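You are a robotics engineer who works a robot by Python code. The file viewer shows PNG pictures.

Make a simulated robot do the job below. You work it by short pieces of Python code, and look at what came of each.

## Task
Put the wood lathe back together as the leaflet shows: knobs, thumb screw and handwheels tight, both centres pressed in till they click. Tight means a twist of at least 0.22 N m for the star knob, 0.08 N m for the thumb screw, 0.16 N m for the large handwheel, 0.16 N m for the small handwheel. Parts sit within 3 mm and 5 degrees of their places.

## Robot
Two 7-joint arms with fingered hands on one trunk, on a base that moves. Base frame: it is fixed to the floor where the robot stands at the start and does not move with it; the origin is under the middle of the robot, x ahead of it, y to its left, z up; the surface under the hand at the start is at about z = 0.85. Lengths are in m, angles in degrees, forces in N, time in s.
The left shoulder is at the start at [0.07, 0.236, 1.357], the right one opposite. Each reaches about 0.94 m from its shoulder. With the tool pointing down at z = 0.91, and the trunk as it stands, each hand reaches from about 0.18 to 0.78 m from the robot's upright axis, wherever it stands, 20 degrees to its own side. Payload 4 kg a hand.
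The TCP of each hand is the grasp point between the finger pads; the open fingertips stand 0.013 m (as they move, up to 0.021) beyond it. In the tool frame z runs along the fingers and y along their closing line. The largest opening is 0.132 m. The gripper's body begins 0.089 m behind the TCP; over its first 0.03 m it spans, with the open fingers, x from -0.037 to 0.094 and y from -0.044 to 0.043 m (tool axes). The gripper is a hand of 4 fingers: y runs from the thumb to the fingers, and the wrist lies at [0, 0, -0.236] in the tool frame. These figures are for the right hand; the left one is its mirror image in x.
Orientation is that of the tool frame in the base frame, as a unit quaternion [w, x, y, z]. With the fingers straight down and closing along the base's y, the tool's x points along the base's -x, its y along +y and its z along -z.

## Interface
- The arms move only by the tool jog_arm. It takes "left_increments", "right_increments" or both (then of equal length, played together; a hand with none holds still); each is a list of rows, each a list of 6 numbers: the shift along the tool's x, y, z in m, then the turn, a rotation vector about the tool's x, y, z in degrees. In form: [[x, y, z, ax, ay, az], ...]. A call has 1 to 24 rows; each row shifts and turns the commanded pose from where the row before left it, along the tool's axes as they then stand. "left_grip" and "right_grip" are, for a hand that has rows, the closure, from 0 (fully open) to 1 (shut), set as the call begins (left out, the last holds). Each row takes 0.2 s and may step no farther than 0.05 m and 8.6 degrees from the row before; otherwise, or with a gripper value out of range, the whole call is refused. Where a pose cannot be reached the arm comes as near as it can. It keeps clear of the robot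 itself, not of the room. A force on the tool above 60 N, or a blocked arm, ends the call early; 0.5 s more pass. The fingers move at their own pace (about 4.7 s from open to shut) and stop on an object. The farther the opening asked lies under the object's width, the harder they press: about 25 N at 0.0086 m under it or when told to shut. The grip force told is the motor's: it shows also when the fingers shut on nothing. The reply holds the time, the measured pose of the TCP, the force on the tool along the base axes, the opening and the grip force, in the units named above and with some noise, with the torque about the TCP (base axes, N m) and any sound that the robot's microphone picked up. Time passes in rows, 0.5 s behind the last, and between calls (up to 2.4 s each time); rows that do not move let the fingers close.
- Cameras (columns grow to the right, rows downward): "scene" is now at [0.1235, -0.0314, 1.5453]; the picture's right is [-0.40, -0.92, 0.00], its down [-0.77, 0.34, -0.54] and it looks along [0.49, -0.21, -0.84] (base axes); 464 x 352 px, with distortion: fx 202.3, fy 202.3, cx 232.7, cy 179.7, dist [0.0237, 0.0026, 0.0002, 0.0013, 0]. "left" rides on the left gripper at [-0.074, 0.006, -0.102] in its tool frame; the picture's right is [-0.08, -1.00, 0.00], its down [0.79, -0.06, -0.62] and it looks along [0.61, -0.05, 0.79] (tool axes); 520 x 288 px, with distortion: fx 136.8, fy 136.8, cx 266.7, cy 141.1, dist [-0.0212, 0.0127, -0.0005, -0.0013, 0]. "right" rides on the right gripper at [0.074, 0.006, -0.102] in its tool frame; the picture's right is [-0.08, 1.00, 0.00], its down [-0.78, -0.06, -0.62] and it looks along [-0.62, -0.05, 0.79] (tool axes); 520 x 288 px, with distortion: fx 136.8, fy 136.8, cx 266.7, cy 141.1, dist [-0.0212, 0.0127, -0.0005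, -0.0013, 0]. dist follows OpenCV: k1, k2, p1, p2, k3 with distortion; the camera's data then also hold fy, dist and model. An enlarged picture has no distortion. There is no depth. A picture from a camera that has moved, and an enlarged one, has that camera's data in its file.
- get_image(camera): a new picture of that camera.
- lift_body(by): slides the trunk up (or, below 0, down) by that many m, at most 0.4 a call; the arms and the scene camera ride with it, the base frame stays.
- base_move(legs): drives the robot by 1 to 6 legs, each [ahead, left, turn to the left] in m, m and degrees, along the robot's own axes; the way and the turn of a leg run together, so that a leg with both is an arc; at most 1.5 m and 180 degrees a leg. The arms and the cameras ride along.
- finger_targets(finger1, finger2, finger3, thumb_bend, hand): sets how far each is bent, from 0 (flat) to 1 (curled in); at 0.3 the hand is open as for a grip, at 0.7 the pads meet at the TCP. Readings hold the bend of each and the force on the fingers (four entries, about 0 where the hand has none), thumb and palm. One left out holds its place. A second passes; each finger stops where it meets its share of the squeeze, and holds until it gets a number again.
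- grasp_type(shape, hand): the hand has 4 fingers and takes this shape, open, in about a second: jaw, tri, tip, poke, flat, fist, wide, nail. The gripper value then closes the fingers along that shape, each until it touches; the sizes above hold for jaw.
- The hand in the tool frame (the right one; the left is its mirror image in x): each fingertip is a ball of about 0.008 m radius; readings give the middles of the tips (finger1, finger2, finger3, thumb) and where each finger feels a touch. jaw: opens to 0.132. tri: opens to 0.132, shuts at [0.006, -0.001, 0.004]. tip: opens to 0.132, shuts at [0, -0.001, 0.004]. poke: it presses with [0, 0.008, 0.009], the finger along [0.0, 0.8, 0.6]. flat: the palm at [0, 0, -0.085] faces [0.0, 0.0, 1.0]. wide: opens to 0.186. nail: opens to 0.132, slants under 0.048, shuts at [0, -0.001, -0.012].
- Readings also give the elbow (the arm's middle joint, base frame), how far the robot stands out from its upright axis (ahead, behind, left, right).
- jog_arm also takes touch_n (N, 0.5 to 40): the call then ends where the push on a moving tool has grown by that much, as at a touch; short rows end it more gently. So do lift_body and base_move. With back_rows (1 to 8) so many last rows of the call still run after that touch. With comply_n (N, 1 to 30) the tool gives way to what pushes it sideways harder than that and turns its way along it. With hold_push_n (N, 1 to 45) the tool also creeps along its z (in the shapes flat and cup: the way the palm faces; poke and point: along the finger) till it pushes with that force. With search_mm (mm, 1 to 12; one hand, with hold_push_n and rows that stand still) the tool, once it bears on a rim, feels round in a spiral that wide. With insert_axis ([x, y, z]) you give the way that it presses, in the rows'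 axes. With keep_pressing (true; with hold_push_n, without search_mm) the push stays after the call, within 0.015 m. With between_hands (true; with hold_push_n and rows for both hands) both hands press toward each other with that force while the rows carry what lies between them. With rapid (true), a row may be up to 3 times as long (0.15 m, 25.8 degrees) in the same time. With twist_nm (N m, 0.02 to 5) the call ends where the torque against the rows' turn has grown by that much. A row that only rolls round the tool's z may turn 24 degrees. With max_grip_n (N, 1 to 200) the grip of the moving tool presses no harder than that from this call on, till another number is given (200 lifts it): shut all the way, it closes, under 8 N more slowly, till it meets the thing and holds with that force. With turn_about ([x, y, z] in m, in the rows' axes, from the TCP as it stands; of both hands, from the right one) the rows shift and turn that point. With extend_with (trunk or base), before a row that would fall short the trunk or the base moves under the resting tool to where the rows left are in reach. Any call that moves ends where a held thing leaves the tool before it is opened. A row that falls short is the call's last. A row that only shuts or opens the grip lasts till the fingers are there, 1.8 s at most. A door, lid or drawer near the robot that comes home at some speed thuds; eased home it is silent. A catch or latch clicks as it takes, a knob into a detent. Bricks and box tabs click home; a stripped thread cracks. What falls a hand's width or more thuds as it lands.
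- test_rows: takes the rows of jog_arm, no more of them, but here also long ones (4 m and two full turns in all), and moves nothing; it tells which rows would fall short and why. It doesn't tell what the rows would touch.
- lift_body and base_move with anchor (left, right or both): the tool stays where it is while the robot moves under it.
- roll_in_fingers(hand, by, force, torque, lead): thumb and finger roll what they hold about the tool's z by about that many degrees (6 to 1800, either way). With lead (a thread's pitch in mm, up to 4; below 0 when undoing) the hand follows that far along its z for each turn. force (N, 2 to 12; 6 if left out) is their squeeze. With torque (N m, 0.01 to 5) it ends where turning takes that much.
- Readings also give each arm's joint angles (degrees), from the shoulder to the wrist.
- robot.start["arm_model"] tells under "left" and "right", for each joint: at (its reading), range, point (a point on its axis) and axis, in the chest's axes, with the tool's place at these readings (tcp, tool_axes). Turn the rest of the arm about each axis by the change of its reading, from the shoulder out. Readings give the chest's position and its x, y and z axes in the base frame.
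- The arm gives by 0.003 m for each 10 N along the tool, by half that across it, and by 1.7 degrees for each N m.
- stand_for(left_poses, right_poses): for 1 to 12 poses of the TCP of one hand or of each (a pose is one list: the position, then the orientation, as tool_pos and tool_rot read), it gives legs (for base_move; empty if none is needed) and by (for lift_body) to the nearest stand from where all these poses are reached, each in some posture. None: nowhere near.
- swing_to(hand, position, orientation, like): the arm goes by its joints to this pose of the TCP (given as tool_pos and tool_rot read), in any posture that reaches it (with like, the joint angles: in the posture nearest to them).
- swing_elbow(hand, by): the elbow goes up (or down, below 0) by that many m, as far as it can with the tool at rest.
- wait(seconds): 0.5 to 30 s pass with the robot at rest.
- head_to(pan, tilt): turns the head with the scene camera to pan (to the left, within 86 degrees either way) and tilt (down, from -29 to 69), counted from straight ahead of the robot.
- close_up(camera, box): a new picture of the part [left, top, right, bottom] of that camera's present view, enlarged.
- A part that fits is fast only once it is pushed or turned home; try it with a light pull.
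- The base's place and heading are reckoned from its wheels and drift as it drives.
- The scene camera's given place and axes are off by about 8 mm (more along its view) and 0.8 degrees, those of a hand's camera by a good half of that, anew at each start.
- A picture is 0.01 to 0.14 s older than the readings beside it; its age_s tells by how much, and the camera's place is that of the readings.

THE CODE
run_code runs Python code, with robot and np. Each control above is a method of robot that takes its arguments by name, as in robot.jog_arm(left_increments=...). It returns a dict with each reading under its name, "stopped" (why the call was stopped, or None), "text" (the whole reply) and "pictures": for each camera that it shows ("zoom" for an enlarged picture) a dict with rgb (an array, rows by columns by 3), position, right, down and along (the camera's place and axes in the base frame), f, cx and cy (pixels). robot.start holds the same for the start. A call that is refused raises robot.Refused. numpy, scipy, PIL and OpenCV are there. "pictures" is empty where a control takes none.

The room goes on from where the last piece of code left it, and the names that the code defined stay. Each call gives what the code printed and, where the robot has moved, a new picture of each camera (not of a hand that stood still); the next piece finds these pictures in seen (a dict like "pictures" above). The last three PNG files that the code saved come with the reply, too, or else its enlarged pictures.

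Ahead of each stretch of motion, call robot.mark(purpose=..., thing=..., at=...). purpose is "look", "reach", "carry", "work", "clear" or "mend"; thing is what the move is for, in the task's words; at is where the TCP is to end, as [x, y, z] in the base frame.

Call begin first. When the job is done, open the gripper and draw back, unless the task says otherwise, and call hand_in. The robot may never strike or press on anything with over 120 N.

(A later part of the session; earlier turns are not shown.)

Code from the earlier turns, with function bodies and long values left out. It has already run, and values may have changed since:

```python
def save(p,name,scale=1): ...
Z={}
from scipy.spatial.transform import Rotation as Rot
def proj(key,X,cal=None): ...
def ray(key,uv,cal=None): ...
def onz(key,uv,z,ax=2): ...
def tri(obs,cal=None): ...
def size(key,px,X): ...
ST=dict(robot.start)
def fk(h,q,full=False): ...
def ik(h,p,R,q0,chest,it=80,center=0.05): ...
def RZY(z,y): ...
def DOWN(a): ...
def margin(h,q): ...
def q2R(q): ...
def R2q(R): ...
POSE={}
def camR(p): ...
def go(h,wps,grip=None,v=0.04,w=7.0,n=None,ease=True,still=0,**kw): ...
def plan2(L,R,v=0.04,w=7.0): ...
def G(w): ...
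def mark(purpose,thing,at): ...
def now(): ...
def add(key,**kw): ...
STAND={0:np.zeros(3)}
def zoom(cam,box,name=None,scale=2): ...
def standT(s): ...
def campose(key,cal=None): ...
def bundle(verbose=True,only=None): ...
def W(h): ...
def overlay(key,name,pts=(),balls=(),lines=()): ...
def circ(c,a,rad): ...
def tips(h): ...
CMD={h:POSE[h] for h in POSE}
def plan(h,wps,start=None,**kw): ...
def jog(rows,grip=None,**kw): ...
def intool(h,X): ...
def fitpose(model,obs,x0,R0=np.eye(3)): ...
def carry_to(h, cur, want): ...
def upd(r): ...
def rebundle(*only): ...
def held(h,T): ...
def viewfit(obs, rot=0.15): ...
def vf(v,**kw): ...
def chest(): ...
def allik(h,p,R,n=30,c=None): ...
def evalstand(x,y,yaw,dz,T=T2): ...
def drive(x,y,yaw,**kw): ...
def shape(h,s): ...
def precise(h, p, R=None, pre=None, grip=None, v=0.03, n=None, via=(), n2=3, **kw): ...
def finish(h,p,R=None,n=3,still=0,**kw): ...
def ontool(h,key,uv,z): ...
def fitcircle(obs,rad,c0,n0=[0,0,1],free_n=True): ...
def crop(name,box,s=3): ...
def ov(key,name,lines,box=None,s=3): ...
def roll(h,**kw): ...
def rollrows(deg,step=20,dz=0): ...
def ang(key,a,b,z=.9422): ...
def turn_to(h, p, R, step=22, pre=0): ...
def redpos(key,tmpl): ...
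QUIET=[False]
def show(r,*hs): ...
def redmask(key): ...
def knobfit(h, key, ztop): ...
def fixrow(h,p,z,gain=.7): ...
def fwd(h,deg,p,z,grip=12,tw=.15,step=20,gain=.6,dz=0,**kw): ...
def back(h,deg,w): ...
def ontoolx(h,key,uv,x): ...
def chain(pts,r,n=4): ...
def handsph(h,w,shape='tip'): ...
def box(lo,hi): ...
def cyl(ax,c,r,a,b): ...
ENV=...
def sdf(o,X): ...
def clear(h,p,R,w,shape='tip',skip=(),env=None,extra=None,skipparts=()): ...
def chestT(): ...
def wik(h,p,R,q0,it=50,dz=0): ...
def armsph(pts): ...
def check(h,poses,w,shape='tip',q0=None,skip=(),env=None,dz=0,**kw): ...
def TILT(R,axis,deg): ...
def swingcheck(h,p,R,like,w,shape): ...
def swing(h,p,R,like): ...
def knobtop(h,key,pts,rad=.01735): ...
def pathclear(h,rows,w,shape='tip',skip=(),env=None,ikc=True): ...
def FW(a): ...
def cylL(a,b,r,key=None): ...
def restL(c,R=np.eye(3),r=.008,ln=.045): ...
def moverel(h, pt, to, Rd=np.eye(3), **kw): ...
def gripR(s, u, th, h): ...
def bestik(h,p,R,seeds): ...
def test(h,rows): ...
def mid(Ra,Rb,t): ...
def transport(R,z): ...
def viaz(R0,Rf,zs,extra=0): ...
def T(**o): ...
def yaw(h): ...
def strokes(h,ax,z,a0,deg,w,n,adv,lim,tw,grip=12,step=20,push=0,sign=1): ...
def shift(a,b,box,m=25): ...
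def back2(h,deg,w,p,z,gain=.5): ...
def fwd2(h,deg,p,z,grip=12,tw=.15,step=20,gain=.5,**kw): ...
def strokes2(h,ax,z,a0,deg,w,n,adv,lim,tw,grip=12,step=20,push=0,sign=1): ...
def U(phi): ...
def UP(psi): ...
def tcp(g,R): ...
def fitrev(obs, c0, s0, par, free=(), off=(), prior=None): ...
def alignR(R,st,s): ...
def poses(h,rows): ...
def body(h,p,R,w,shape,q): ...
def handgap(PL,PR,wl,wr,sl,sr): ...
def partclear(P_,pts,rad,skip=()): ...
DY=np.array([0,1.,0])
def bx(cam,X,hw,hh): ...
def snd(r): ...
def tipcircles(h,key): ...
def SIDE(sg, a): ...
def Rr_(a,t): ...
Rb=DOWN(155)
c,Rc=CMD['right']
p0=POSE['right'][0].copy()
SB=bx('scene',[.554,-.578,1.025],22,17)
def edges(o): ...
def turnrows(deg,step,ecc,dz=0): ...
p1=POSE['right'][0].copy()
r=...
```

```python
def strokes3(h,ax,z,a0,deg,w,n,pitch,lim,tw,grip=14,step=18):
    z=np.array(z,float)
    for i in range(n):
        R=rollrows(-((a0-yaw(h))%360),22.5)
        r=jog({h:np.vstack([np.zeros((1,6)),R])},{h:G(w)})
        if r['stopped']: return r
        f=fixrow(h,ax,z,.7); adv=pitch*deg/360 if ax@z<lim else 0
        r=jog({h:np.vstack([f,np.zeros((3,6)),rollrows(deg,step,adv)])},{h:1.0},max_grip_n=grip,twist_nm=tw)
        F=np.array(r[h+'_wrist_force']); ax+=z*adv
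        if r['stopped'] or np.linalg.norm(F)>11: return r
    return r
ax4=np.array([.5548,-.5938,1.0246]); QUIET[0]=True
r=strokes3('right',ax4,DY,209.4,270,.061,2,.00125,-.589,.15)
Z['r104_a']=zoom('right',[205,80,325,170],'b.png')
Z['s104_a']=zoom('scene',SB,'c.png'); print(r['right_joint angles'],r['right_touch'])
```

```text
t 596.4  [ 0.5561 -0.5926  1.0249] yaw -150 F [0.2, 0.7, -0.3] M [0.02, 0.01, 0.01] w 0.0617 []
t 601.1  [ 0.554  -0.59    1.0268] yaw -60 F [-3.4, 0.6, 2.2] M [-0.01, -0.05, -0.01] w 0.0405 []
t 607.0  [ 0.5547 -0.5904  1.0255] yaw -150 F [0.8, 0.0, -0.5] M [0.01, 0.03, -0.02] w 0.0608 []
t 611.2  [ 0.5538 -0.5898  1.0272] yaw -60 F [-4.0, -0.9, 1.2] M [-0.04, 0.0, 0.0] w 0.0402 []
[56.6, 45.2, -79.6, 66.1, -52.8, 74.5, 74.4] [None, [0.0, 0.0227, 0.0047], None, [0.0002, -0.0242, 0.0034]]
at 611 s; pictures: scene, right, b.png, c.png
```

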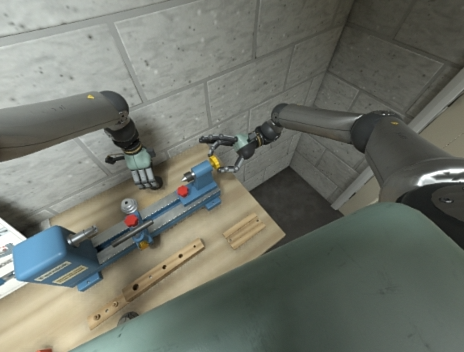

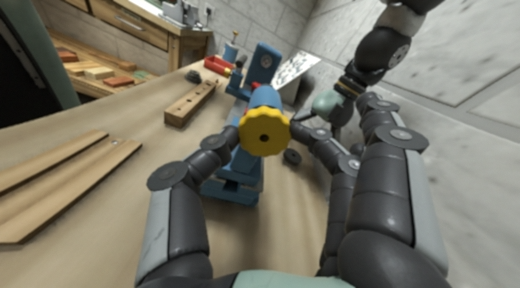

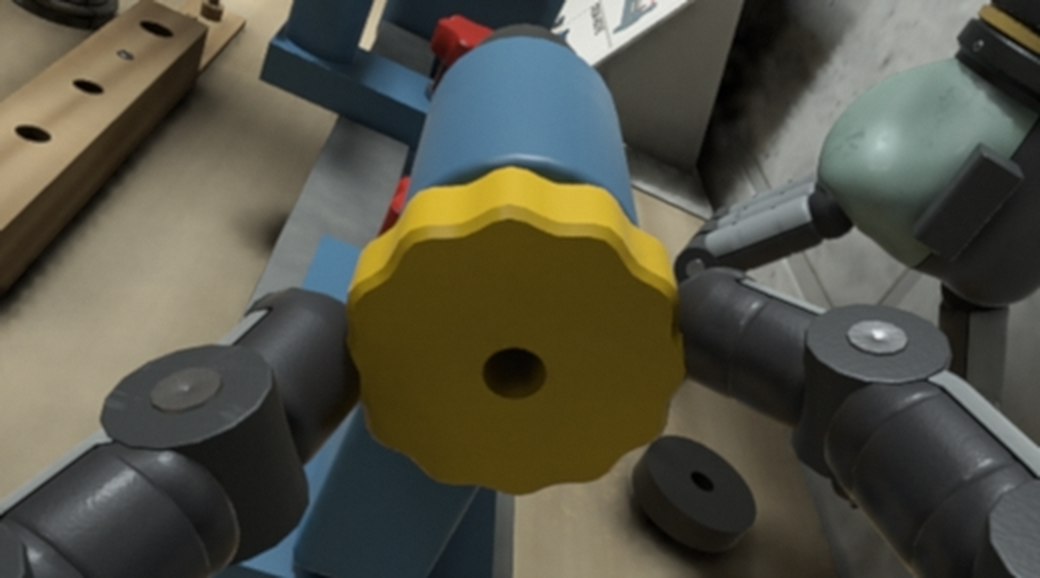

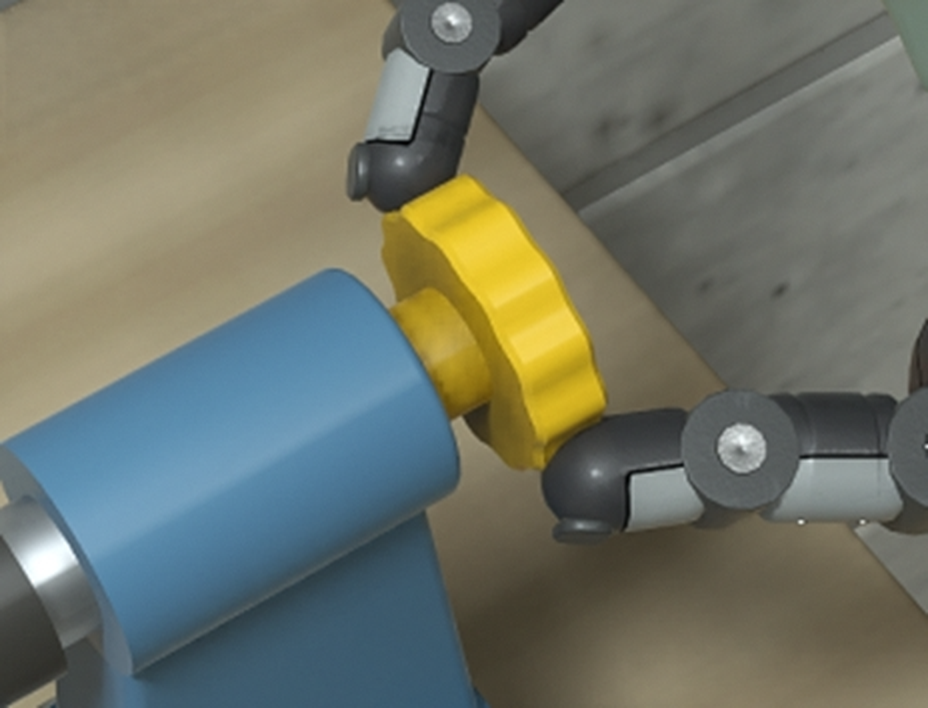

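```python
ax4[0]=.5540; ax4[2]=1.0250
r=strokes3('right',ax4,DY,205,270,.061,4,.00125,-.5905,.15)
Z['r105_a']=zoom('right',[205,80,325,170],'b.png')
Z['s105_a']=zoom('scene',SB,'c.png'); print(r['right_joint angles'],r['right_touch'],ax4)
```

```text
t 615.3  [ 0.5537 -0.5904  1.0251] yaw -155 F [-0.6, 0.3, -1.2] M [-0.01, -0.02, 0.01] w 0.0609 []
t 619.5  [ 0.5526 -0.5902  1.0259] yaw -65 F [-3.0, -0.4, 3.3] M [0.04, -0.02, 0.0] w 0.0397 []
t 624.6  [ 0.5556 -0.5901  1.0244] yaw -154 F [0.1, -0.8, -0.3] M [0.02, 0.0, 0.02] w 0.0615 []
t 628.9  [ 0.5532 -0.5897  1.025 ] yaw -65 F [-3.0, -0.2, 0.0] M [0.01, -0.04, 0.05] w 0.0401 []
t 633.2  [ 0.5542 -0.5894  1.0253] yaw -154 F [-0.7, -0.4, -0.4] M [0.03, 0.01, -0.02] w 0.0605 []
t 638.0  [ 0.5558 -0.5907  1.0212] yaw -64 F [6.0, 1.6, -8.9] M [-0.03, -0.33, -0.03] w 0.0399 []
t 642.9  [ 0.5529 -0.5886  1.0252] yaw -155 F [0.2, 0.1, -0.6] M [0.01, 0.01, 0.01] w 0.0606 []
t 647.5  [ 0.5566 -0.591   1.0198] yaw -65 F [5.8, 0.6, -12.5] M [-0.02, -0.49, -0.03] w 0.0394 []
[55.7, 43.8, -76.8, 63.8, -60.2, 73.0, 72.8] [None, [0.0007, 0.0223, 0.0038], None, [0.0022, -0.0237, 0.0043]] [ 0.554 -0.59   1.025]
at 647 s; pictures: scene, right, b.png, c.png
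```

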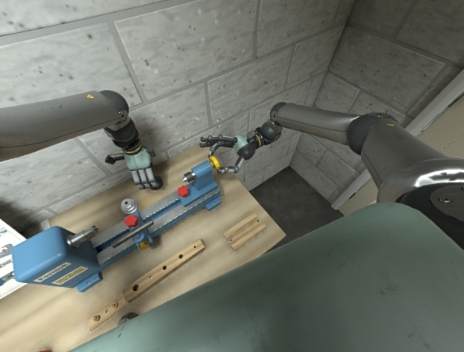

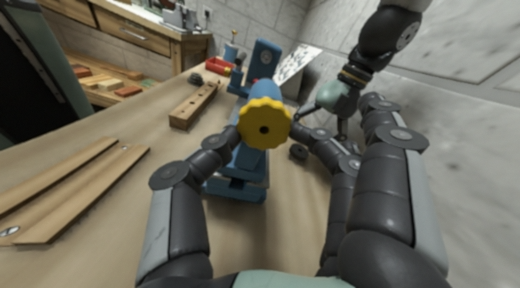

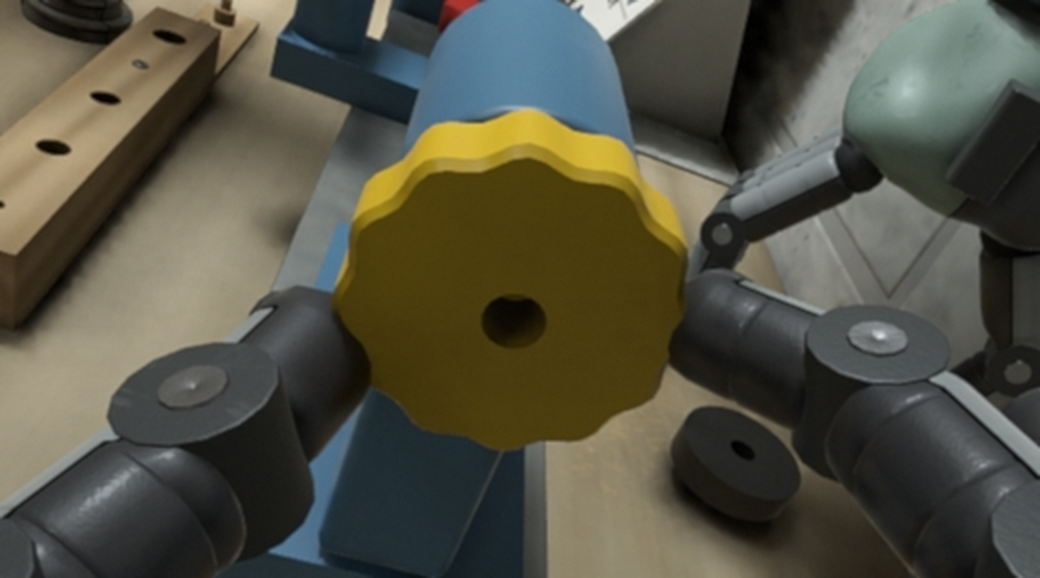

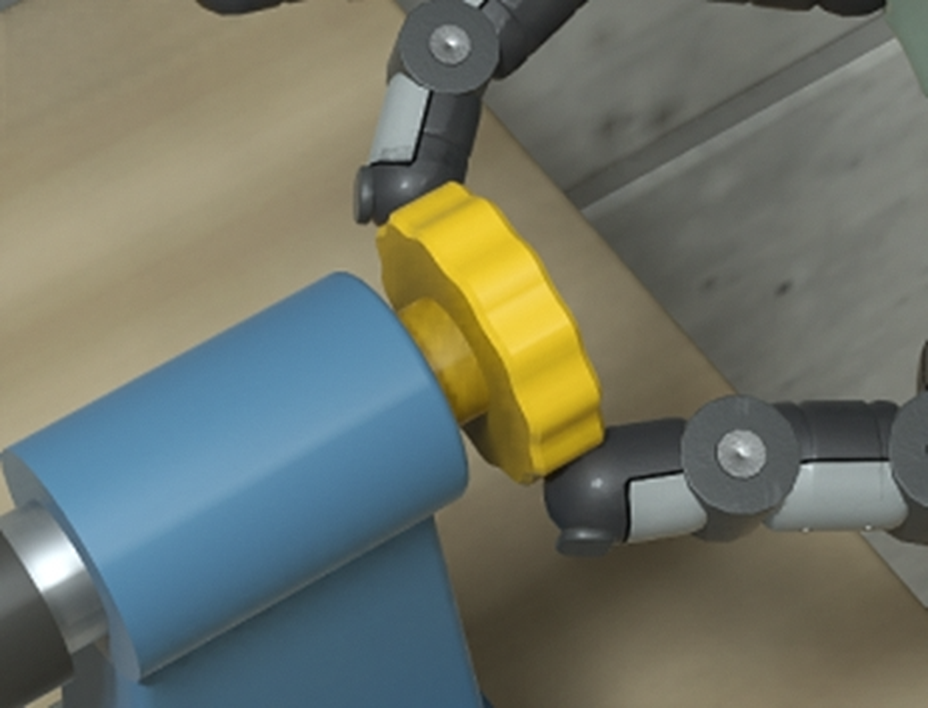

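```python
print(r['text'])
```

```text
time_s: 647.5
left_tool_pos: [0.718, -0.3985, 0.92]
left_tool_rot: [-0.002, -0.536, 0.844, -0.002]
left_wrist_force: [-0.5, 0.0, 0.2]
left_moment: [0.02, -0.02, 0.03]
left_width: 0.0752
left_grip_force: 0.1
left_shape: jaw
left_bend: [0.48, 0.47, 0.48, 0.47]
left_finger forces: [0.0, 0.0, 0.0, 0.1, 0.0, 0.0]
left_fingertips: [[-0.023, 0.0447, 0.0044], [0.0002, 0.0453, 0.0052], [0.0227, 0.0443, 0.0054], [0.0003, -0.0467, 0.0043]]
left_joint angles: [92.0, 6.6, -122.5, 60.3, -61.7, 17.0, -45.5]
left_elbow: [0.5387, -0.1971, 1.3493]
right_tool_pos: [0.5553, -0.5932, 1.019]
right_tool_rot: [-0.376, 0.385, 0.597, 0.595]
right_wrist_force: [5.8, 0.6, -12.5]
right_moment: [-0.02, -0.49, -0.03]
right_width: 0.0394
right_grip_force: 13.8
right_shape: tip
right_bend: [0.24, 0.59, 0.26, 0.58]
right_finger forces: [0.0, 13.0, 0.1, 0.0, 17.8, 0.0]
right_fingertips: [[0.0236, 0.0803, 0.0034], [-0.0003, 0.0272, 0.0052], [-0.0236, 0.0779, 0.0041], [-0.0009, -0.0309, 0.004]]
right_touch: [-, [0.0007, 0.0223, 0.0038], -, [0.0022, -0.0237, 0.0043]]
right_joint angles: [55.7, 43.8, -76.8, 63.8, -60.2, 73.0, 72.8]
right_elbow: [0.2751, -0.8583, 1.2082]
right joints allow a turn about the tool's z of: [120.0, -360.0]
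trunk travel left (down, up): [-0.834, 0.106]
robot x, y, heading: [0.0769, -0.3506, -11.7]
stands out: [0.713, 0.288, 0.332, 0.528]
chest position: [0.0854, -0.3538, 1.3545]
chest axes: [[0.9783, -0.2069, -0.0061], [0.2069, 0.9784, 0.001], [0.0058, -0.0022, 1.0]]
head pan, tilt: [-23.6, 57.5]
at 647 s; pictures: none, as the robot has not moved
```

```python
QUIET[0]=False
Z['l105_a']=zoom('left',[213,78,313,142],'a.png')
c,Rc=CMD['right']
ENV['yellow2']=cyl(1,[.554,1.0247],.024,-.589,-.576)
WR=[(c+[0,-.035,0],None),([.54,-.69,1.08],TILT(Rc,[1,0,0],-12))]
rows=plan('right',WR,v=.02,w=5); pathclear('right',rows,.066,'tip'); test('right',rows)
print(proj('l105_a',np.array([.7172,-.396,.8729])))
```

```text
clear [8, 21, 39, 57, 75, 90, 95] (0.0088, 'thumb', 'yellow2') 
 margins [29, 33, 31, 32, 34, 33, 32] [  79.   56. -102.   71.  -52.   78.   83.]
right every row is in reach
[517.8298 307.8006]
at 647 s; pictures: scene, a.png
```

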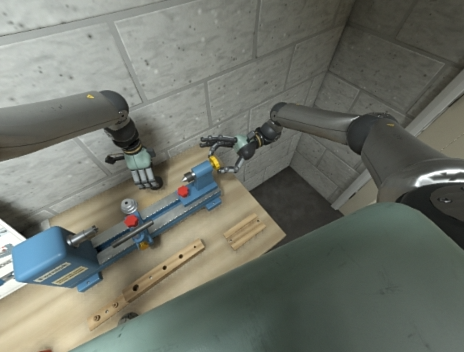

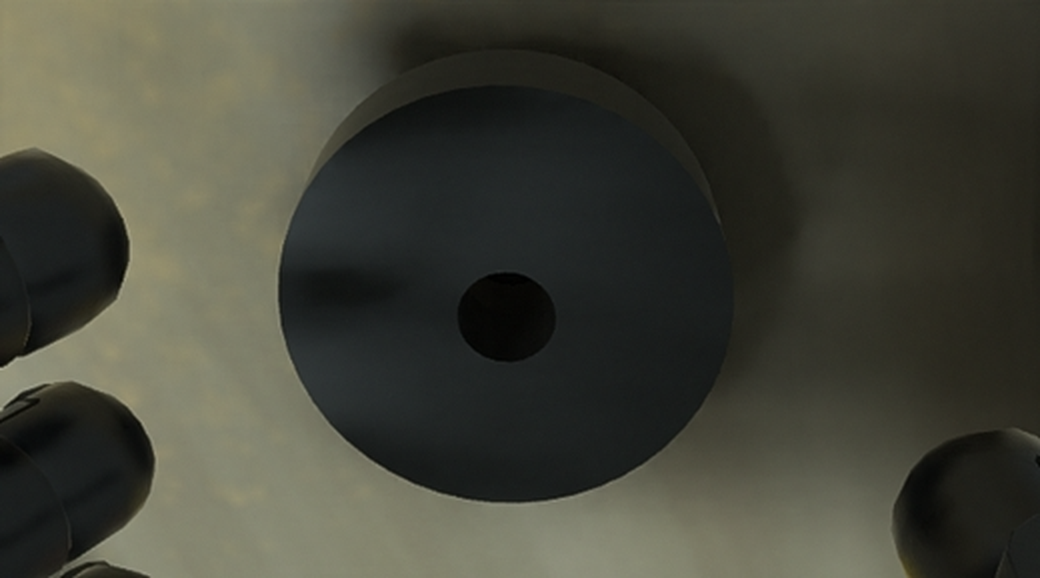

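```python
mark('clear','small handwheel',WR[-1][0])
r=jog({'right':np.vstack([np.zeros((1,6)),rows])},{'right':G(.07)}); snd(r)
Z['l106_a']=zoom('left',[213,78,313,142],'a.png')
Z['r106_a']=zoom('right',bx('right',[.554,-.58,1.025],36,24),'b.png')
Z['s106_a']=zoom('scene',SB,'c.png')
```

```text
t 652.4 stopped: None
  * right joints allow a turn about the tool's z of [110.0, -360.0]
  right pos [ 0.5381 -0.6867  1.0803] cmd-pos [ 1.9 -3.3 -0.3] z [ 0.0016  0.9775 -0.2111] y [0.9075 0.0872 0.4108]
   F [0.2, 0.0, 0.5] M [0.0, -0.01, 0.02] w 0.0699 gf 0.0 ff [0.1, 0.0, 0.1, 0.0, 0.0, 0.0] q [74.5, 55.1, -91.9, 69.0, -66.2, 74.6, 72.1]
SOUND: []
at 652 s; pictures: scene, right, a.png, b.png, c.png
```

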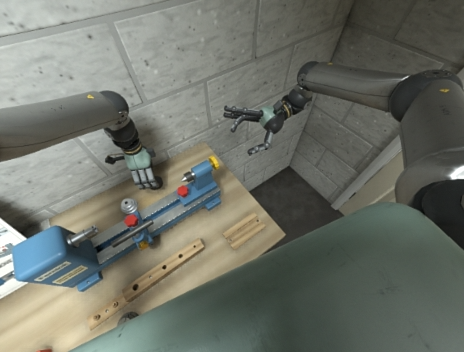

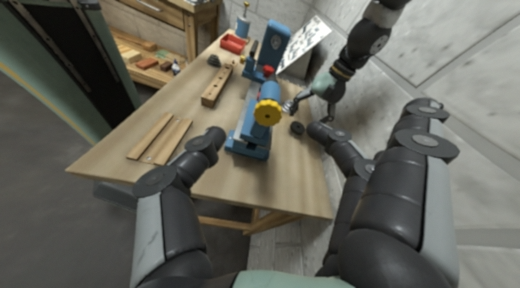

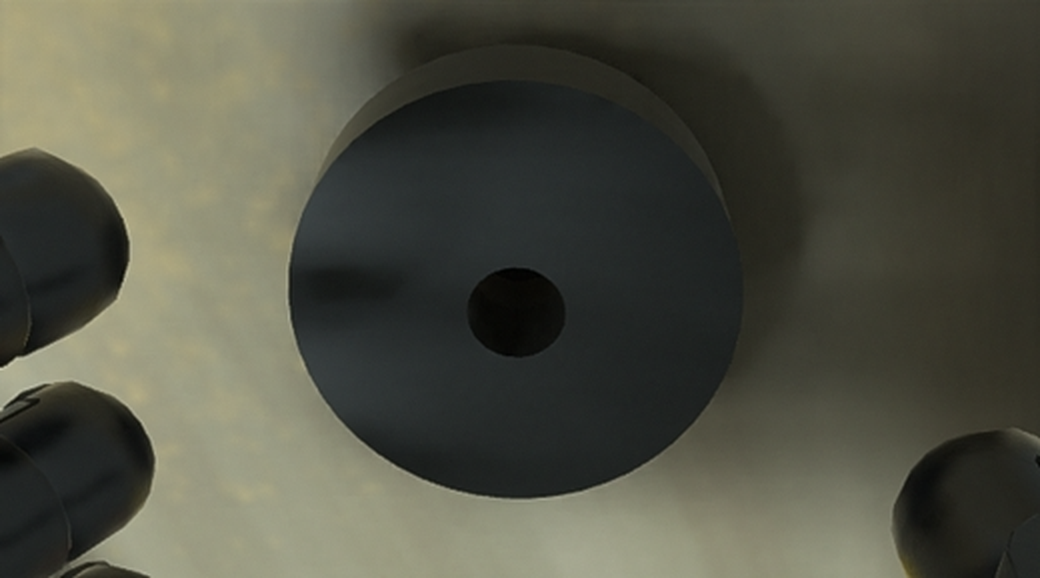

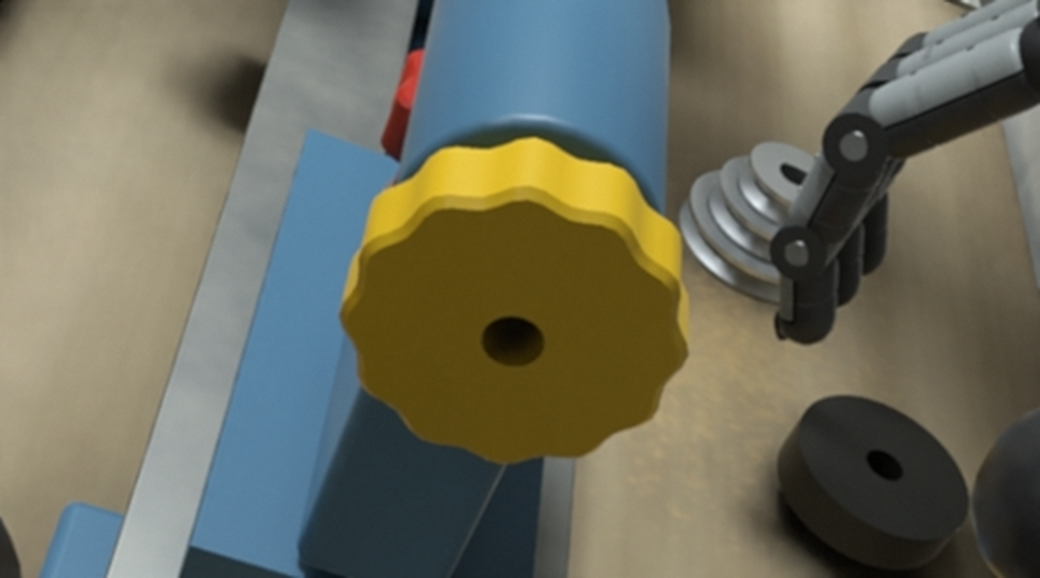

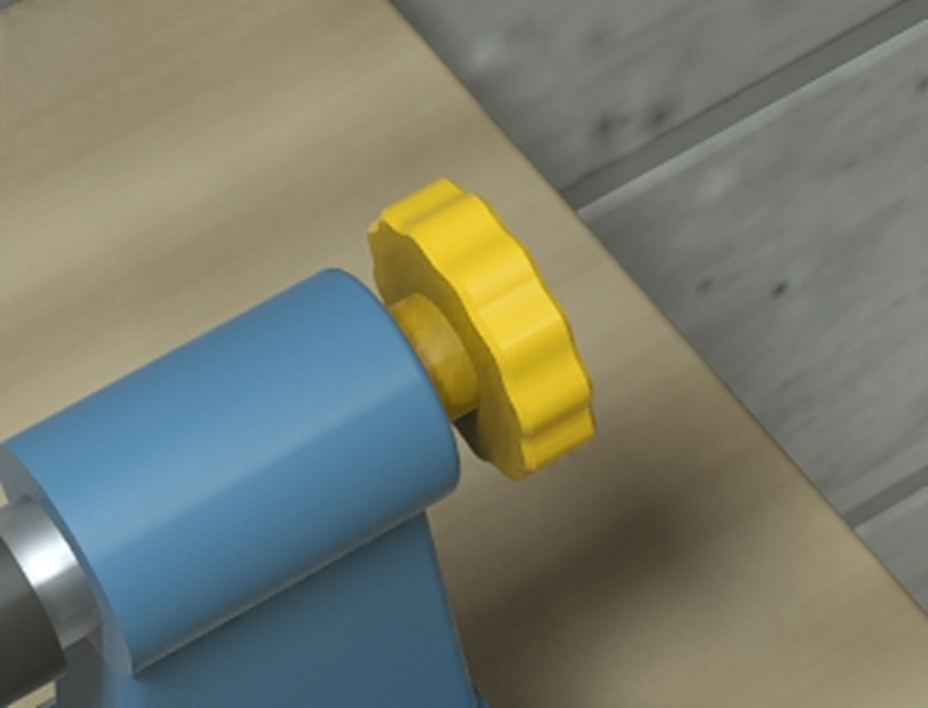

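```python
print('yellow face',onz('r106_a',(513,341),1.0246),'barrel edge',onz('r106_a',(545,120),1.0246+.0185))
g=onz('l106_a',(516.5,313),.8729); print(g, 'rim bottom',onz('l106_a',(513,44),onz('l106_a',(513,80),.8729)[1],ax=1))
gb=np.r_[g[:2],.8655]; pb=tcp(gb,Rb)+Rb[:,1]*.001
mark('reach','large handwheel',pb)
r=finish('left',pb,n=6,still=1)
Z['l107_a']=zoom('left',[195,88,335,176],None); ov('l107_a','a.png',tipcircles('left','l107_a')+[circ(np.r_[gb[:2],.8729],[0,0,1],.029),circ(gb,[0,0,1],.0005)],s=1)
Z['r107_a']=zoom('right',bx('right',gb,22,14),'b.png'); print(intool('left',gb))
```

```text
yellow face [ 0.5537 -0.5899  1.0246] barrel edge [ 0.5496 -0.5656  1.0431]
[ 0.7144 -0.3959  0.8729] rim bottom [ 0.7245 -0.369   0.8581]
t 654.1 stopped: None
  * left joints allow a turn about the tool's z of [140.0, -250.0]
  left pos [ 0.7151 -0.3972  0.8693] cmd-pos [-1.2  0.9  0. ] z [-0.0013 -0.0045 -1.    ] y [-0.9057  0.4238 -0.0007]
   F [0.5, 0.3, -0.3] M [0.04, 0.0, 0.0] w 0.0752 gf 0.0 ff [0.0, 0.0, 0.1, 0.0, 0.0, 0.1] q [86.3, 4.1, -124.4, 54.4, -58.2, 16.2, -47.0]
[-0.0009  0.0012  0.0038]
at 654 s; pictures: scene, left, a.png, b.png
```

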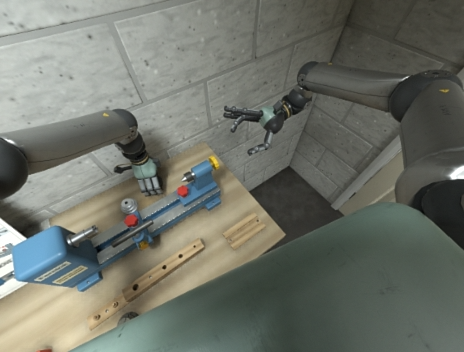

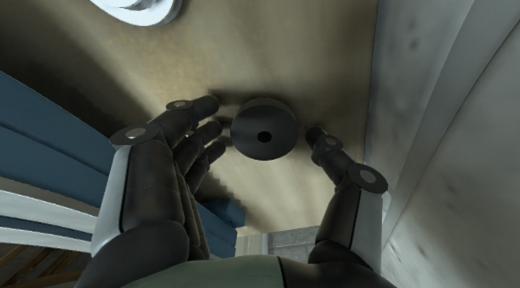

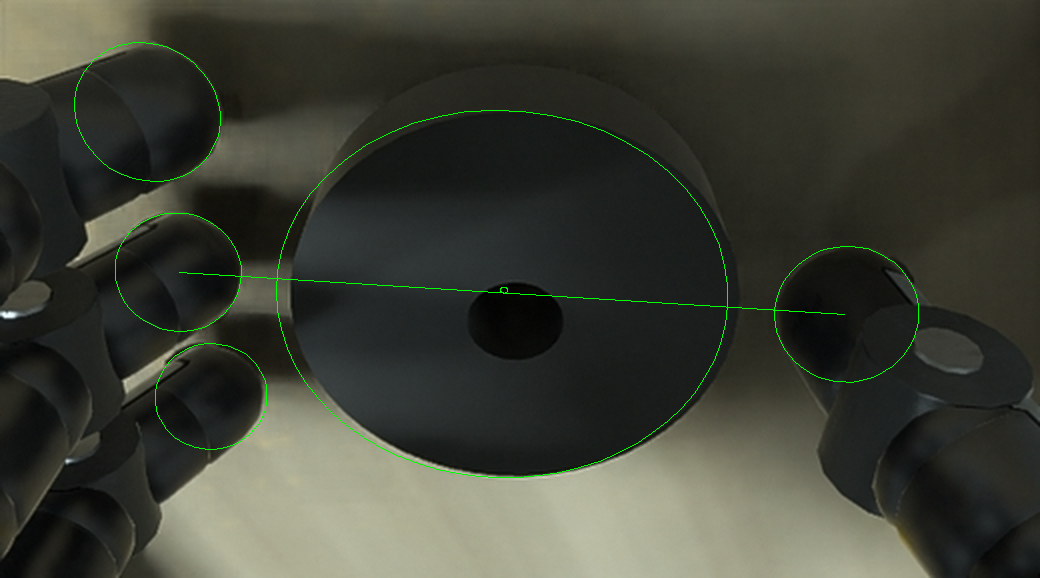

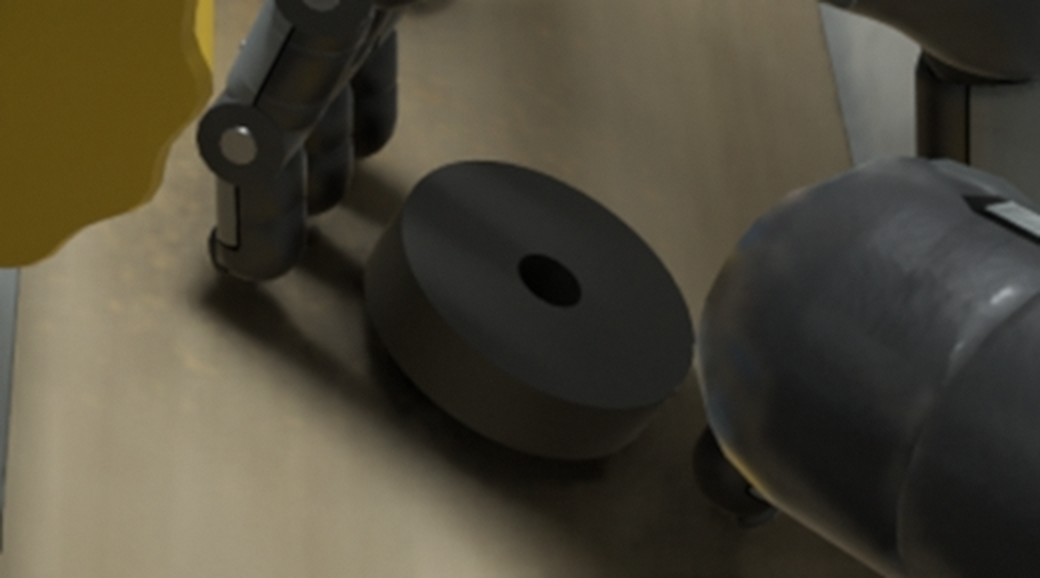

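```python
r=jog({'left':np.zeros((3,6))},{'left':1.0},max_grip_n=20)
print(r['left_fingertips'])
Z['l108_a']=zoom('left',[195,88,335,176],'a.png')
Z['r108_a']=zoom('right',bx('right',gb,22,14),'b.png')
ENV.pop('black',None)
HS=np.array([.5547,-.031,1.0249])
for q0 in ([40,60,-60,100,-20,60,0],[90,60,-110,100,0,60,0]):
    q=check('left',[(HS+[0,.015,0],SIDE(-1,a)) for a in (-90,-45,0,45,90)],.058,'jaw',q0=q0,skip=('hstud','collar'))
    q=check('left',[(HS+[0,.015,0],SIDE(-1,a)) for a in (-90,-135,-180,-225,-270)],.058,'jaw',q0=q0,skip=('hstud','collar'))
```

```text
t 656.7 stopped: None
  * left_mean force [0.1, -0.13, 0.12]
  * left_touch [[-0.0193, 0.0212, 0.0052], [-0.0014, 0.0278, 0.005], [0.0198, 0.0179, 0.0051], [0.0013, -0.0298, 0.003]]
  * left joints allow a turn about the tool's z of [140.0, -250.0]
  left pos [ 0.7151 -0.3969  0.8691] cmd-pos [-1.2  0.7  0.2] z [-0.0014 -0.0043 -1.    ] y [-0.9058  0.4237 -0.0006]
   F [0.3, -0.3, -0.4] M [0.0, -0.01, -0.01] w 0.0452 gf 20.4 ff [6.8, 6.0, 6.3, 0.0, 19.0, 0.0] q [86.3, 4.1, -124.4, 54.4, -58.2, 16.1, -47.0]
[[-0.0229, 0.0256, 0.0048], [0.0005, 0.0322, 0.0057], [0.0226, 0.0236, 0.0051], [-0.0005, -0.0363, 0.0029]]
   [ 0.555 -0.016  1.025] [  2.  77. -47.  72.  25.  90. -22.] err 0.0 m 25 elbow [0.29 0.19 1.26] (0.023, 'mid', 'head')
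   [ 0.555 -0.016  1.025] [  2.  79. -44.  74.   2.  90.   4.] err 0.0 m 25 elbow [0.29 0.19 1.27] (0.023, 'mid', 'head')
   [ 0.555 -0.016  1.025] [  7.  79. -45.  73. -17.  90.  33.] err 0.0 m 25 elbow [0.3  0.19 1.27] (0.023, 'mid', 'head')
   [ 0.555 -0.016  1.025] [ 13.  79. -50.  72. -28.  90.  68.] err 0.0 m 25 elbow [0.3  0.19 1.27] (0.023, 'mid', 'head')
   [ 0.555 -0.016  1.025] [ 22.  78. -58.  69. -42.  91. 101.] err 0.0 m 24 elbow [0.32 0.18 1.27] (0.023, 'mid', 'head')
   [ 0.555 -0.016  1.025] [  2.  77. -47.  72.  25.  90. -22.] err 0.0 m 25 elbow [0.29 0.19 1.26] (0.023, 'mid', 'head')
   [ 0.555 -0.016  1.025] [  2.  77. -48.  72.  30.  90. -62.] err 0.0 m 25 elbow [0.29 0.19 1.25] (0.023, 'mid', 'head')
   [ 0.555 -0.016  1.025] [  4.  75. -50.  70.  41.  91. -97.] err 0.0 m 24 elbow [0.29 0.18 1.24] (0.023, 'mid', 'head')
   [ 0.555 -0.016  1.025] [   5.   71.  -50.   65.   57.   94. -126.] err 0.0 m 21 elbow [0.29 0.17 1.22] (0.0185, 'arm', 'motor')
   [ 0.555 -0.016  1.025] [   4.   65.  -43.   60.   71.  100. -154.] err 0.0 m 13 elbow [0.29 0.16 1.19] (0.0212, 'arm', 'motor')
   [ 0.555 -0.016  1.025] [  3.  76. -49.  71.  33.  91. -14.] err 0.0 m 24 elbow [0.29 0.19 1.25] (0.023, 'mid', 'head')
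   [ 0.555 -0.016  1.025] [  1.  78. -44.  74.   9.  90.  10.] err 0.0 m 25 elbow [0.29 0.19 1.27] (0.023, 'mid', 'head')
   [ 0.555 -0.016  1.025] [  5.  79. -44.  73. -12.  90.  38.] err 0.0 m 25 elbow [0.3  0.19 1.27] (0.023, 'mid', 'head')
   [ 0.555 -0.016  1.025] [ 12.  79. -49.  72. -27.  90.  70.] err 0.0 m 25 elbow [0.3  0.19 1.27] (0.023, 'mid', 'head')
   [ 0.555 -0.016  1.025] [ 22.  78. -58.  69. -42.  91. 101.] err 0.0 m 24 elbow [0.32 0.18 1.27] (0.023, 'mid', 'head')
   [ 0.555 -0.016  1.025] [  3.  76. -49.  71.  33.  91. -14.] err 0.0 m 24 elbow [0.29 0.19 1.25] (0.023, 'mid', 'head')
   [ 0.555 -0.016  1.025] [  2.  76. -48.  71.  31.  90. -61.] err 0.0 m 25 elbow [0.29 0.19 1.25] (0.023, 'mid', 'head')
   [ 0.555 -0.016  1.025] [  4.  75. -50.  70.  41.  91. -97.] err 0.0 m 24 elbow [0.29 0.18 1.24] (0.023, 'mid', 'head')
   [ 0.555 -0.016  1.025] [   5.   71.  -50.   65.   57.   94. -126.] err 0.0 m 21 elbow [0.29 0.17 1.22] (0.0185, 'arm', 'motor')
   [ 0.555 -0.016  1.025] [   4.   65.  -43.   60.   71.  100. -154.] err 0.0 m 13 elbow [0.29 0.16 1.19] (0.0212, 'arm', 'motor')
at 657 s; pictures: scene, left, a.png, b.png
```

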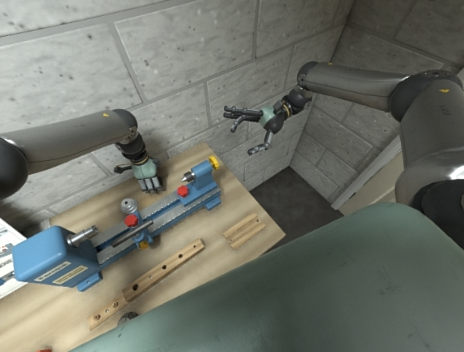

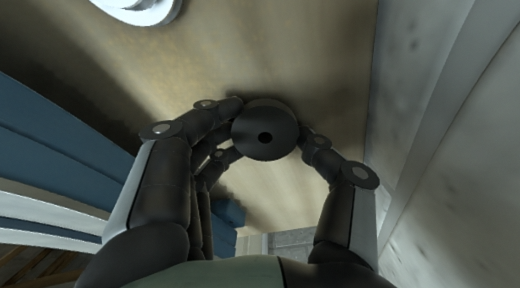

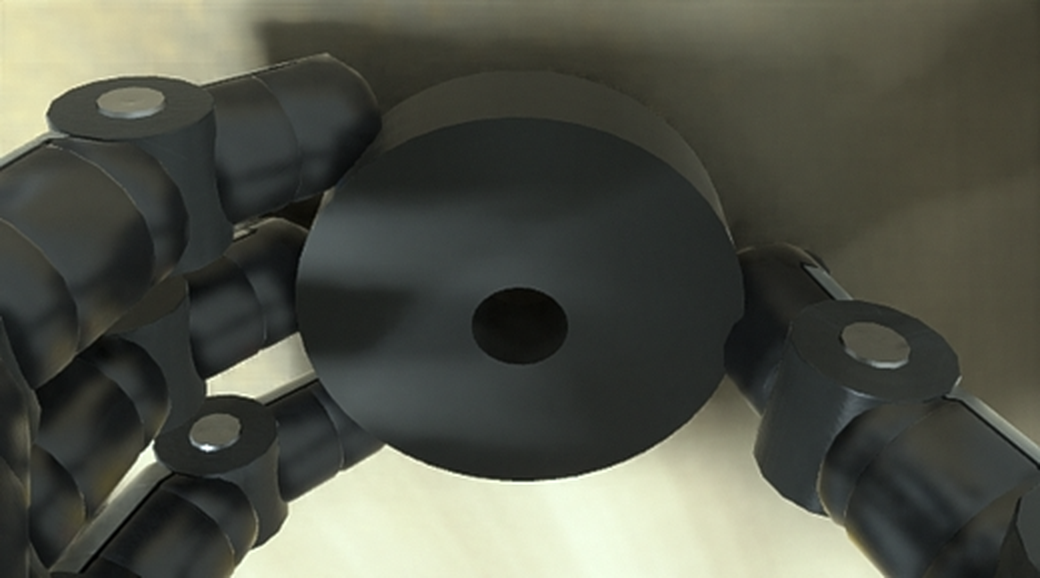

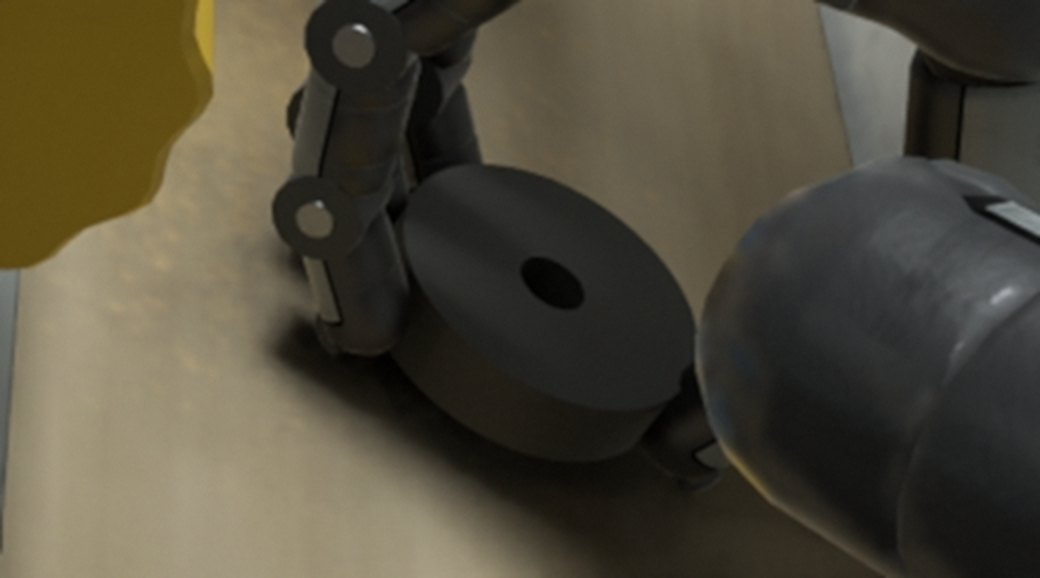

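```python
bc=intool('left',onz('l108_a',(520,327),.8729)); hubL=bc+POSE['left'][1].T@[0,0,-.0229]; print(bc,hubL)
c,Rc=CMD['left']; Rm=SIDE(-1,80)
Rs=viaz(Rc,Rm,[(0.02,-.1,-1),(.1,-.5,-.86),(.1,-.88,-.46)])
view=np.array([.5547,.022,1.10])
W=[(c+[0,0,.04],Rc),([.70,-.375,1.0],Rs[0]),([.65,-.27,1.12],Rs[1]),([.585,-.10,1.15],Rs[2]),(view,Rm)]
rows=plan('left',W,v=.035,w=8); print(len(rows))
test('left',rows); pathclear('left',rows,.058,'jaw'); partclear(poses('left',rows),[[0,0,.005]],.032)
r2=plan('left',W+[(HS+[0,.028,0],Rm)],v=.035,w=8.4); test('left',r2); pathclear('left',r2,.058,'jaw')
q,e,pts=wik('left',HS+[0,.015,0],SIDE(-1,-180),[4,75,-50,70,41,91,-97]); print(pts.round(3),ENV['motor'])
```

```text
[-0.0004 -0.0011 -0.0038] [-0.0005 -0.0011  0.0191]
roll 159
28
left left hand would fall short: row 10 (row 10: joint 7 at its end (1 is at the shoulder); short by 0.044 m and 12.0 degrees; another posture of the arm reaches the last pose; with extend_with the robot looks for a place from which the rows are in reach)
clear [13, 33, 36, 36, 31, 28, 25, 26, 32, 40, 48, 58, 68, 76, 62, 50, 42, 40, 41, 42, 42, 41, 40, 42, 47, 50, 34, 31] (0.0134, 'mid', 'table') 
 margins [19, 15, 14, 14, 15, 16, 16, 17, 19, 20, 21, 22, 23, 25, 27, 25, 24, 25, -1, -1, -1, -1, 29, 19, 17, 17, 13, 8] [ -10.   68.  -17.   66.   68.  106. -154.]
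part [-8, 16, 39, 57, 69, 72, 76, 80, 86, 93, 102, 111, 107, 98, 90, 72, 57, 50, 51, 53, 53, 51, 46, 41, 40, 42, 46, 48] (-0.008643664668945922, 'table')
left left hand would fall short: row 10 (row 10: joint 7 at its end (1 is at the shoulder); short by 0.053 m and 15.0 degrees; another posture of the arm reaches the last pose; with extend_with the robot looks for a place from which the rows are in reach)
clear [13, 33, 36, 36, 31, 27, 25, 27, 33, 41, 50, 60, 70, 73, 58, 48, 40, 40, 41, 42, 42, 41, 45, 54, 59, 37, 27, 20, 17, 18] (0.0131, 'mid', 'table') 
 margins [19, 15, 14, 14, 15, 16, 16, 18, 19, 21, 21, 22, 23, 25, 27, 25, 24, 26, -1, -1, -1, 33, 24, 17, 14, 11, 8, 7, 7, 7] [   1.   62.  -34.   57.   69.  107. -161.]
[[ 0.182 -0.205  1.355]
 [ 0.197 -0.134  1.355]
 [ 0.219 -0.035  1.329]
 [ 0.291  0.183  1.244]
 [ 0.477  0.219  1.035]
 [ 0.555  0.22   1.025]
 [ 0.555  0.165  1.025]] ('c', 2, array([0.367, 0.29 ]), 0.05, 0.85, 1.03)
at 657 s; pictures: scene
```

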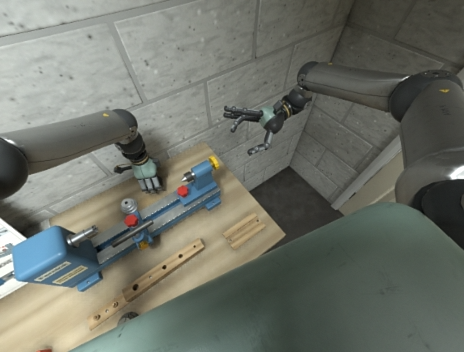

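```python
Z['r108_m']=zoom('right',bx('right',[.367,.29,.94],26,17),None)
ov('r108_m','a.png',[circ([.367,.29,z],[0,0,1],.05) for z in (.85,.95,1.03)],s=1)
Rm=SIDE(-1,70)
Rs=viaz(Rc,Rm,[(0.02,-.1,-1),(.1,-.5,-.86),(.1,-.88,-.46)],extra=-360)
W=[(c+[0,0,.04],Rc),([.695,-.375,1.0],Rs[0]),([.65,-.27,1.12],Rs[1]),([.585,-.10,1.15],Rs[2]),(view,Rm)]
rows=plan('left',W,v=.035,w=8.4); print(len(rows))
test('left',rows); pathclear('left',rows,.058,'jaw'); partclear(poses('left',rows),[[0,0,.005]],.032)
r2=plan('left',W+[(HS+[0,.028,0],Rm)],v=.035,w=8.4); test('left',r2); pathclear('left',np.vstack([r2,[[0,0,.015,0,0,0]],rollrows(240,15)]),.058,'jaw')
```

```text
roll -191
31
left left hand would fall short: row 15, 16 (row 15: joint 3 at its end (1 is at the shoulder); short by 0.011 m and 4.0 degrees; another posture of the arm reaches the last pose; with extend_with the robot looks for a place from which the rows are in reach)
clear [13, 33, 31, 31, 32, 36, 41, 48, 55, 61, 65, 72, 80, 90, 102, 89, 72, 56, 43, 40, 41, 43, 43, 43, 41, 41, 43, 49, 57, 63, 65] (0.0132, 'mid', 'table') 
 margins [19, 15, 13, 12, 13, 13, 14, 14, 15, 17, 18, 19, 20, 20, 21, 23, 24, 26, 28, 31, 31, 32, 34, 38, 43, 43, 37, 31, 14, -1, -1] [ 131.   95. -147.   78.  -18.   93.  109.]
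part [-8, 16, 37, 53, 67, 73, 77, 81, 86, 91, 97, 103, 110, 111, 104, 96, 86, 70, 57, 50, 50, 52, 53, 52, 49, 44, 40, 40, 43, 46, 48] (-0.008754542775285395, 'table')
left every row is in reach
clear [13, 33, 31, 31, 32, 36, 41, 47, 54, 60, 64, 70, 78, 88, 100, 93, 76, 60, 47, 40, 41, 42, 43, 43, 42, 43, 49, 58, 64, 67, 62, 42, 30, 28, 18, 18, 18, 18, 18, 18, 18, 18, 18, 18, 18, 18, 18, 18, 18, 18, 18] (0.0131, 'mid', 'table') 
 margins [19, 15, 13, 12, 13, 13, 14, 14, 15, 17, 18, 19, 19, 20, 21, 23, 24, 25, 27, 30, 31, 32, 33, 37, 41, 45, 38, 31, 26, -1, -1, -1, -1, -1, -1, -1, -1, -1, -1, -1, -1, -1, -1, -1, -1, -1, -1, -1, -1, -1, -1] [ 129.   99. -147.   85.   -9.   88. -132.]
at 657 s; pictures: scene, a.png
```

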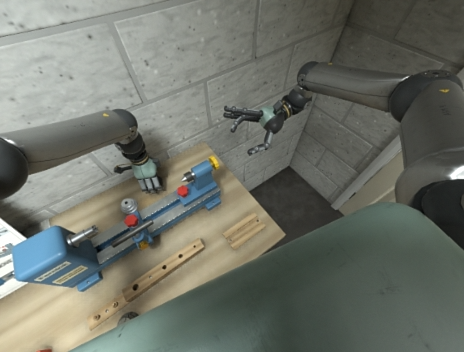

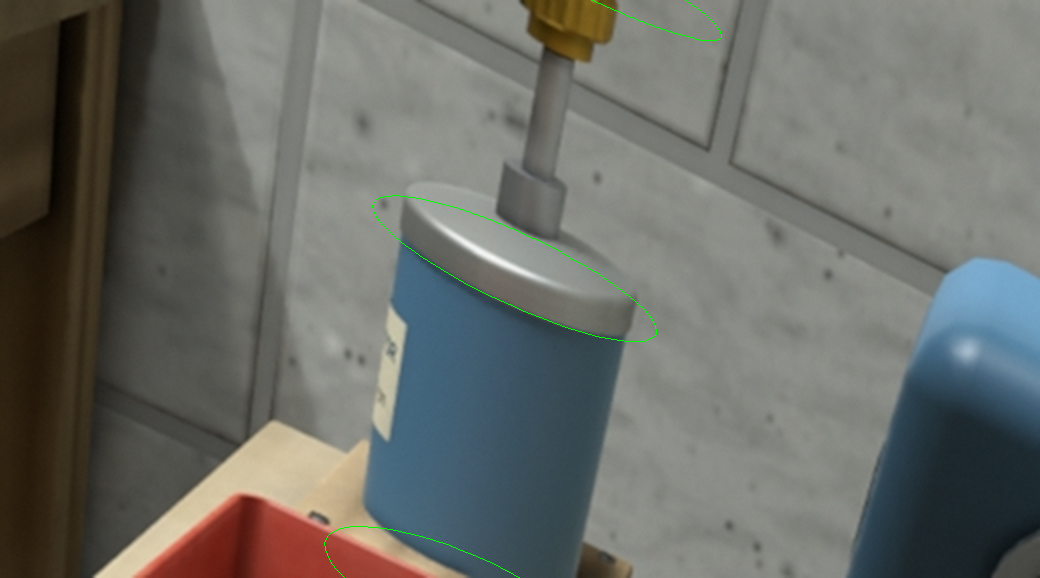

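```python
ENV['motor']=cyl(2,[.367,.29],.044,.85,.962); ENV['mshaft']=cyl(2,[.367,.29],.018,.96,1.046)
print(STAND, ST['robot x, y, heading'])
def armsph2(pts): return np.array(chain([pts[3],pts[4]],.05,8)+chain([pts[4],pts[5]],.05,3))
b0=np.array([.08,-.35,0])
for by,yw in ((-.35,-12),(-.25,-12),(-.25,0),(-.2,-6),(-.15,-12),(-.15,0),(-.1,0)):
    b1=np.array([.08,by,0]); Rz=Rot.from_rotvec([0,0,np.radians(-12-yw)]).as_matrix(); q=[60,50,-90,70,-30,70,90]; out=[]
    for a in (70,0,-90,-170):
        p=HS+[0,.015,0]; R=SIDE(-1,a); q,e,pts=wik('left',b0+Rz@(p-b1),Rz@R,q); pts=(pts-b0)@Rz+b1
        X=armsph2(pts); cl=min((sdf(ENV[k],X[:,:3])-X[:,3]).min() for k in ('motor','mshaft'))
        out.append(f'{q.round(0).astype(int).tolist()} m{margin("left",q):.0f} c{cl*1000:.0f} ez{pts[3][2]:.2f}')
    print(by,yw,*out,sep=' | ')
```

```text
{0: array([0., 0., 0.]), 1: array([0.0005, 0.0029, 0.0004]), 2: array([ 0.0003,  0.0017, -0.0002]), 3: array([0.0005, 0.0022, 0.0018])} [0.0767, -0.3506, -11.8]
-0.35 | -12 | [14, 79, -51, 72, -30, 90, 92] m25 c97 ez1.27 | [2, 79, -44, 74, -3, 90, 45] m25 c74 ez1.27 | [2, 77, -47, 72, 27, 90, -19] m25 c51 ez1.26 | [3, 75, -50, 70, 38, 91, -90] m24 c45 ez1.25
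-0.25 | -12 | [-3, 75, -30, 88, -23, 73, 102] m42 c64 ez1.25 | [5, 78, -46, 89, -1, 74, 47] m41 c55 ez1.26 | [16, 79, -62, 88, 14, 74, -34] m41 c49 ez1.27 | [28, 80, -79, 87, 26, 73, -106] m42 c44 ez1.28
-0.25 | 0 | [38, 62, -63, 78, -44, 72, 91] m40 c60 ez1.22 | [42, 64, -71, 80, -29, 73, 31] m42 c57 ez1.23 | [45, 65, -79, 82, -17, 73, -51] m42 c54 ez1.24 | [54, 66, -97, 82, 10, 74, -112] m41 c42 ez1.25
-0.2 | -6 | [18, 66, -44, 89, -35, 64, 98] m49 c48 ez1.21 | [24, 69, -55, 90, -21, 66, 36] m49 c49 ez1.23 | [31, 70, -67, 91, -10, 66, -47] m49 c49 ez1.24 | [44, 71, -87, 91, 7, 66, -116] m49 c45 ez1.26
-0.15 | -12 | [4, 69, -36, 97, -19, 59, 107] m47 c48 ez1.22 | [11, 73, -49, 98, -7, 59, 43] m46 c50 ez1.24 | [19, 74, -60, 98, 0, 60, -43] m46 c50 ez1.25 | [31, 75, -77, 98, 11, 59, -117] m46 c50 ez1.26
-0.15 | 0 | [30, 55, -52, 88, -40, 56, 98] m44 c35 ez1.17 | [35, 58, -62, 90, -29, 58, 34] m54 c38 ez1.19 | [39, 59, -70, 90, -20, 59, -51] m54 c40 ez1.20 | [51, 61, -90, 91, 0, 60, -119] m53 c42 ez1.23
-0.1 | 0 | [29, 50, -51, 91, -39, 50, 99] m45 c28 ez1.15 | [34, 53, -61, 92, -28, 51, 35] m52 c35 ez1.17 | [38, 55, -69, 93, -20, 52, -50] m51 c38 ez1.19 | [50, 57, -89, 93, -1, 53, -120] m51 c44 ez1.22
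at 657 s; pictures: none, as the robot has not moved
```

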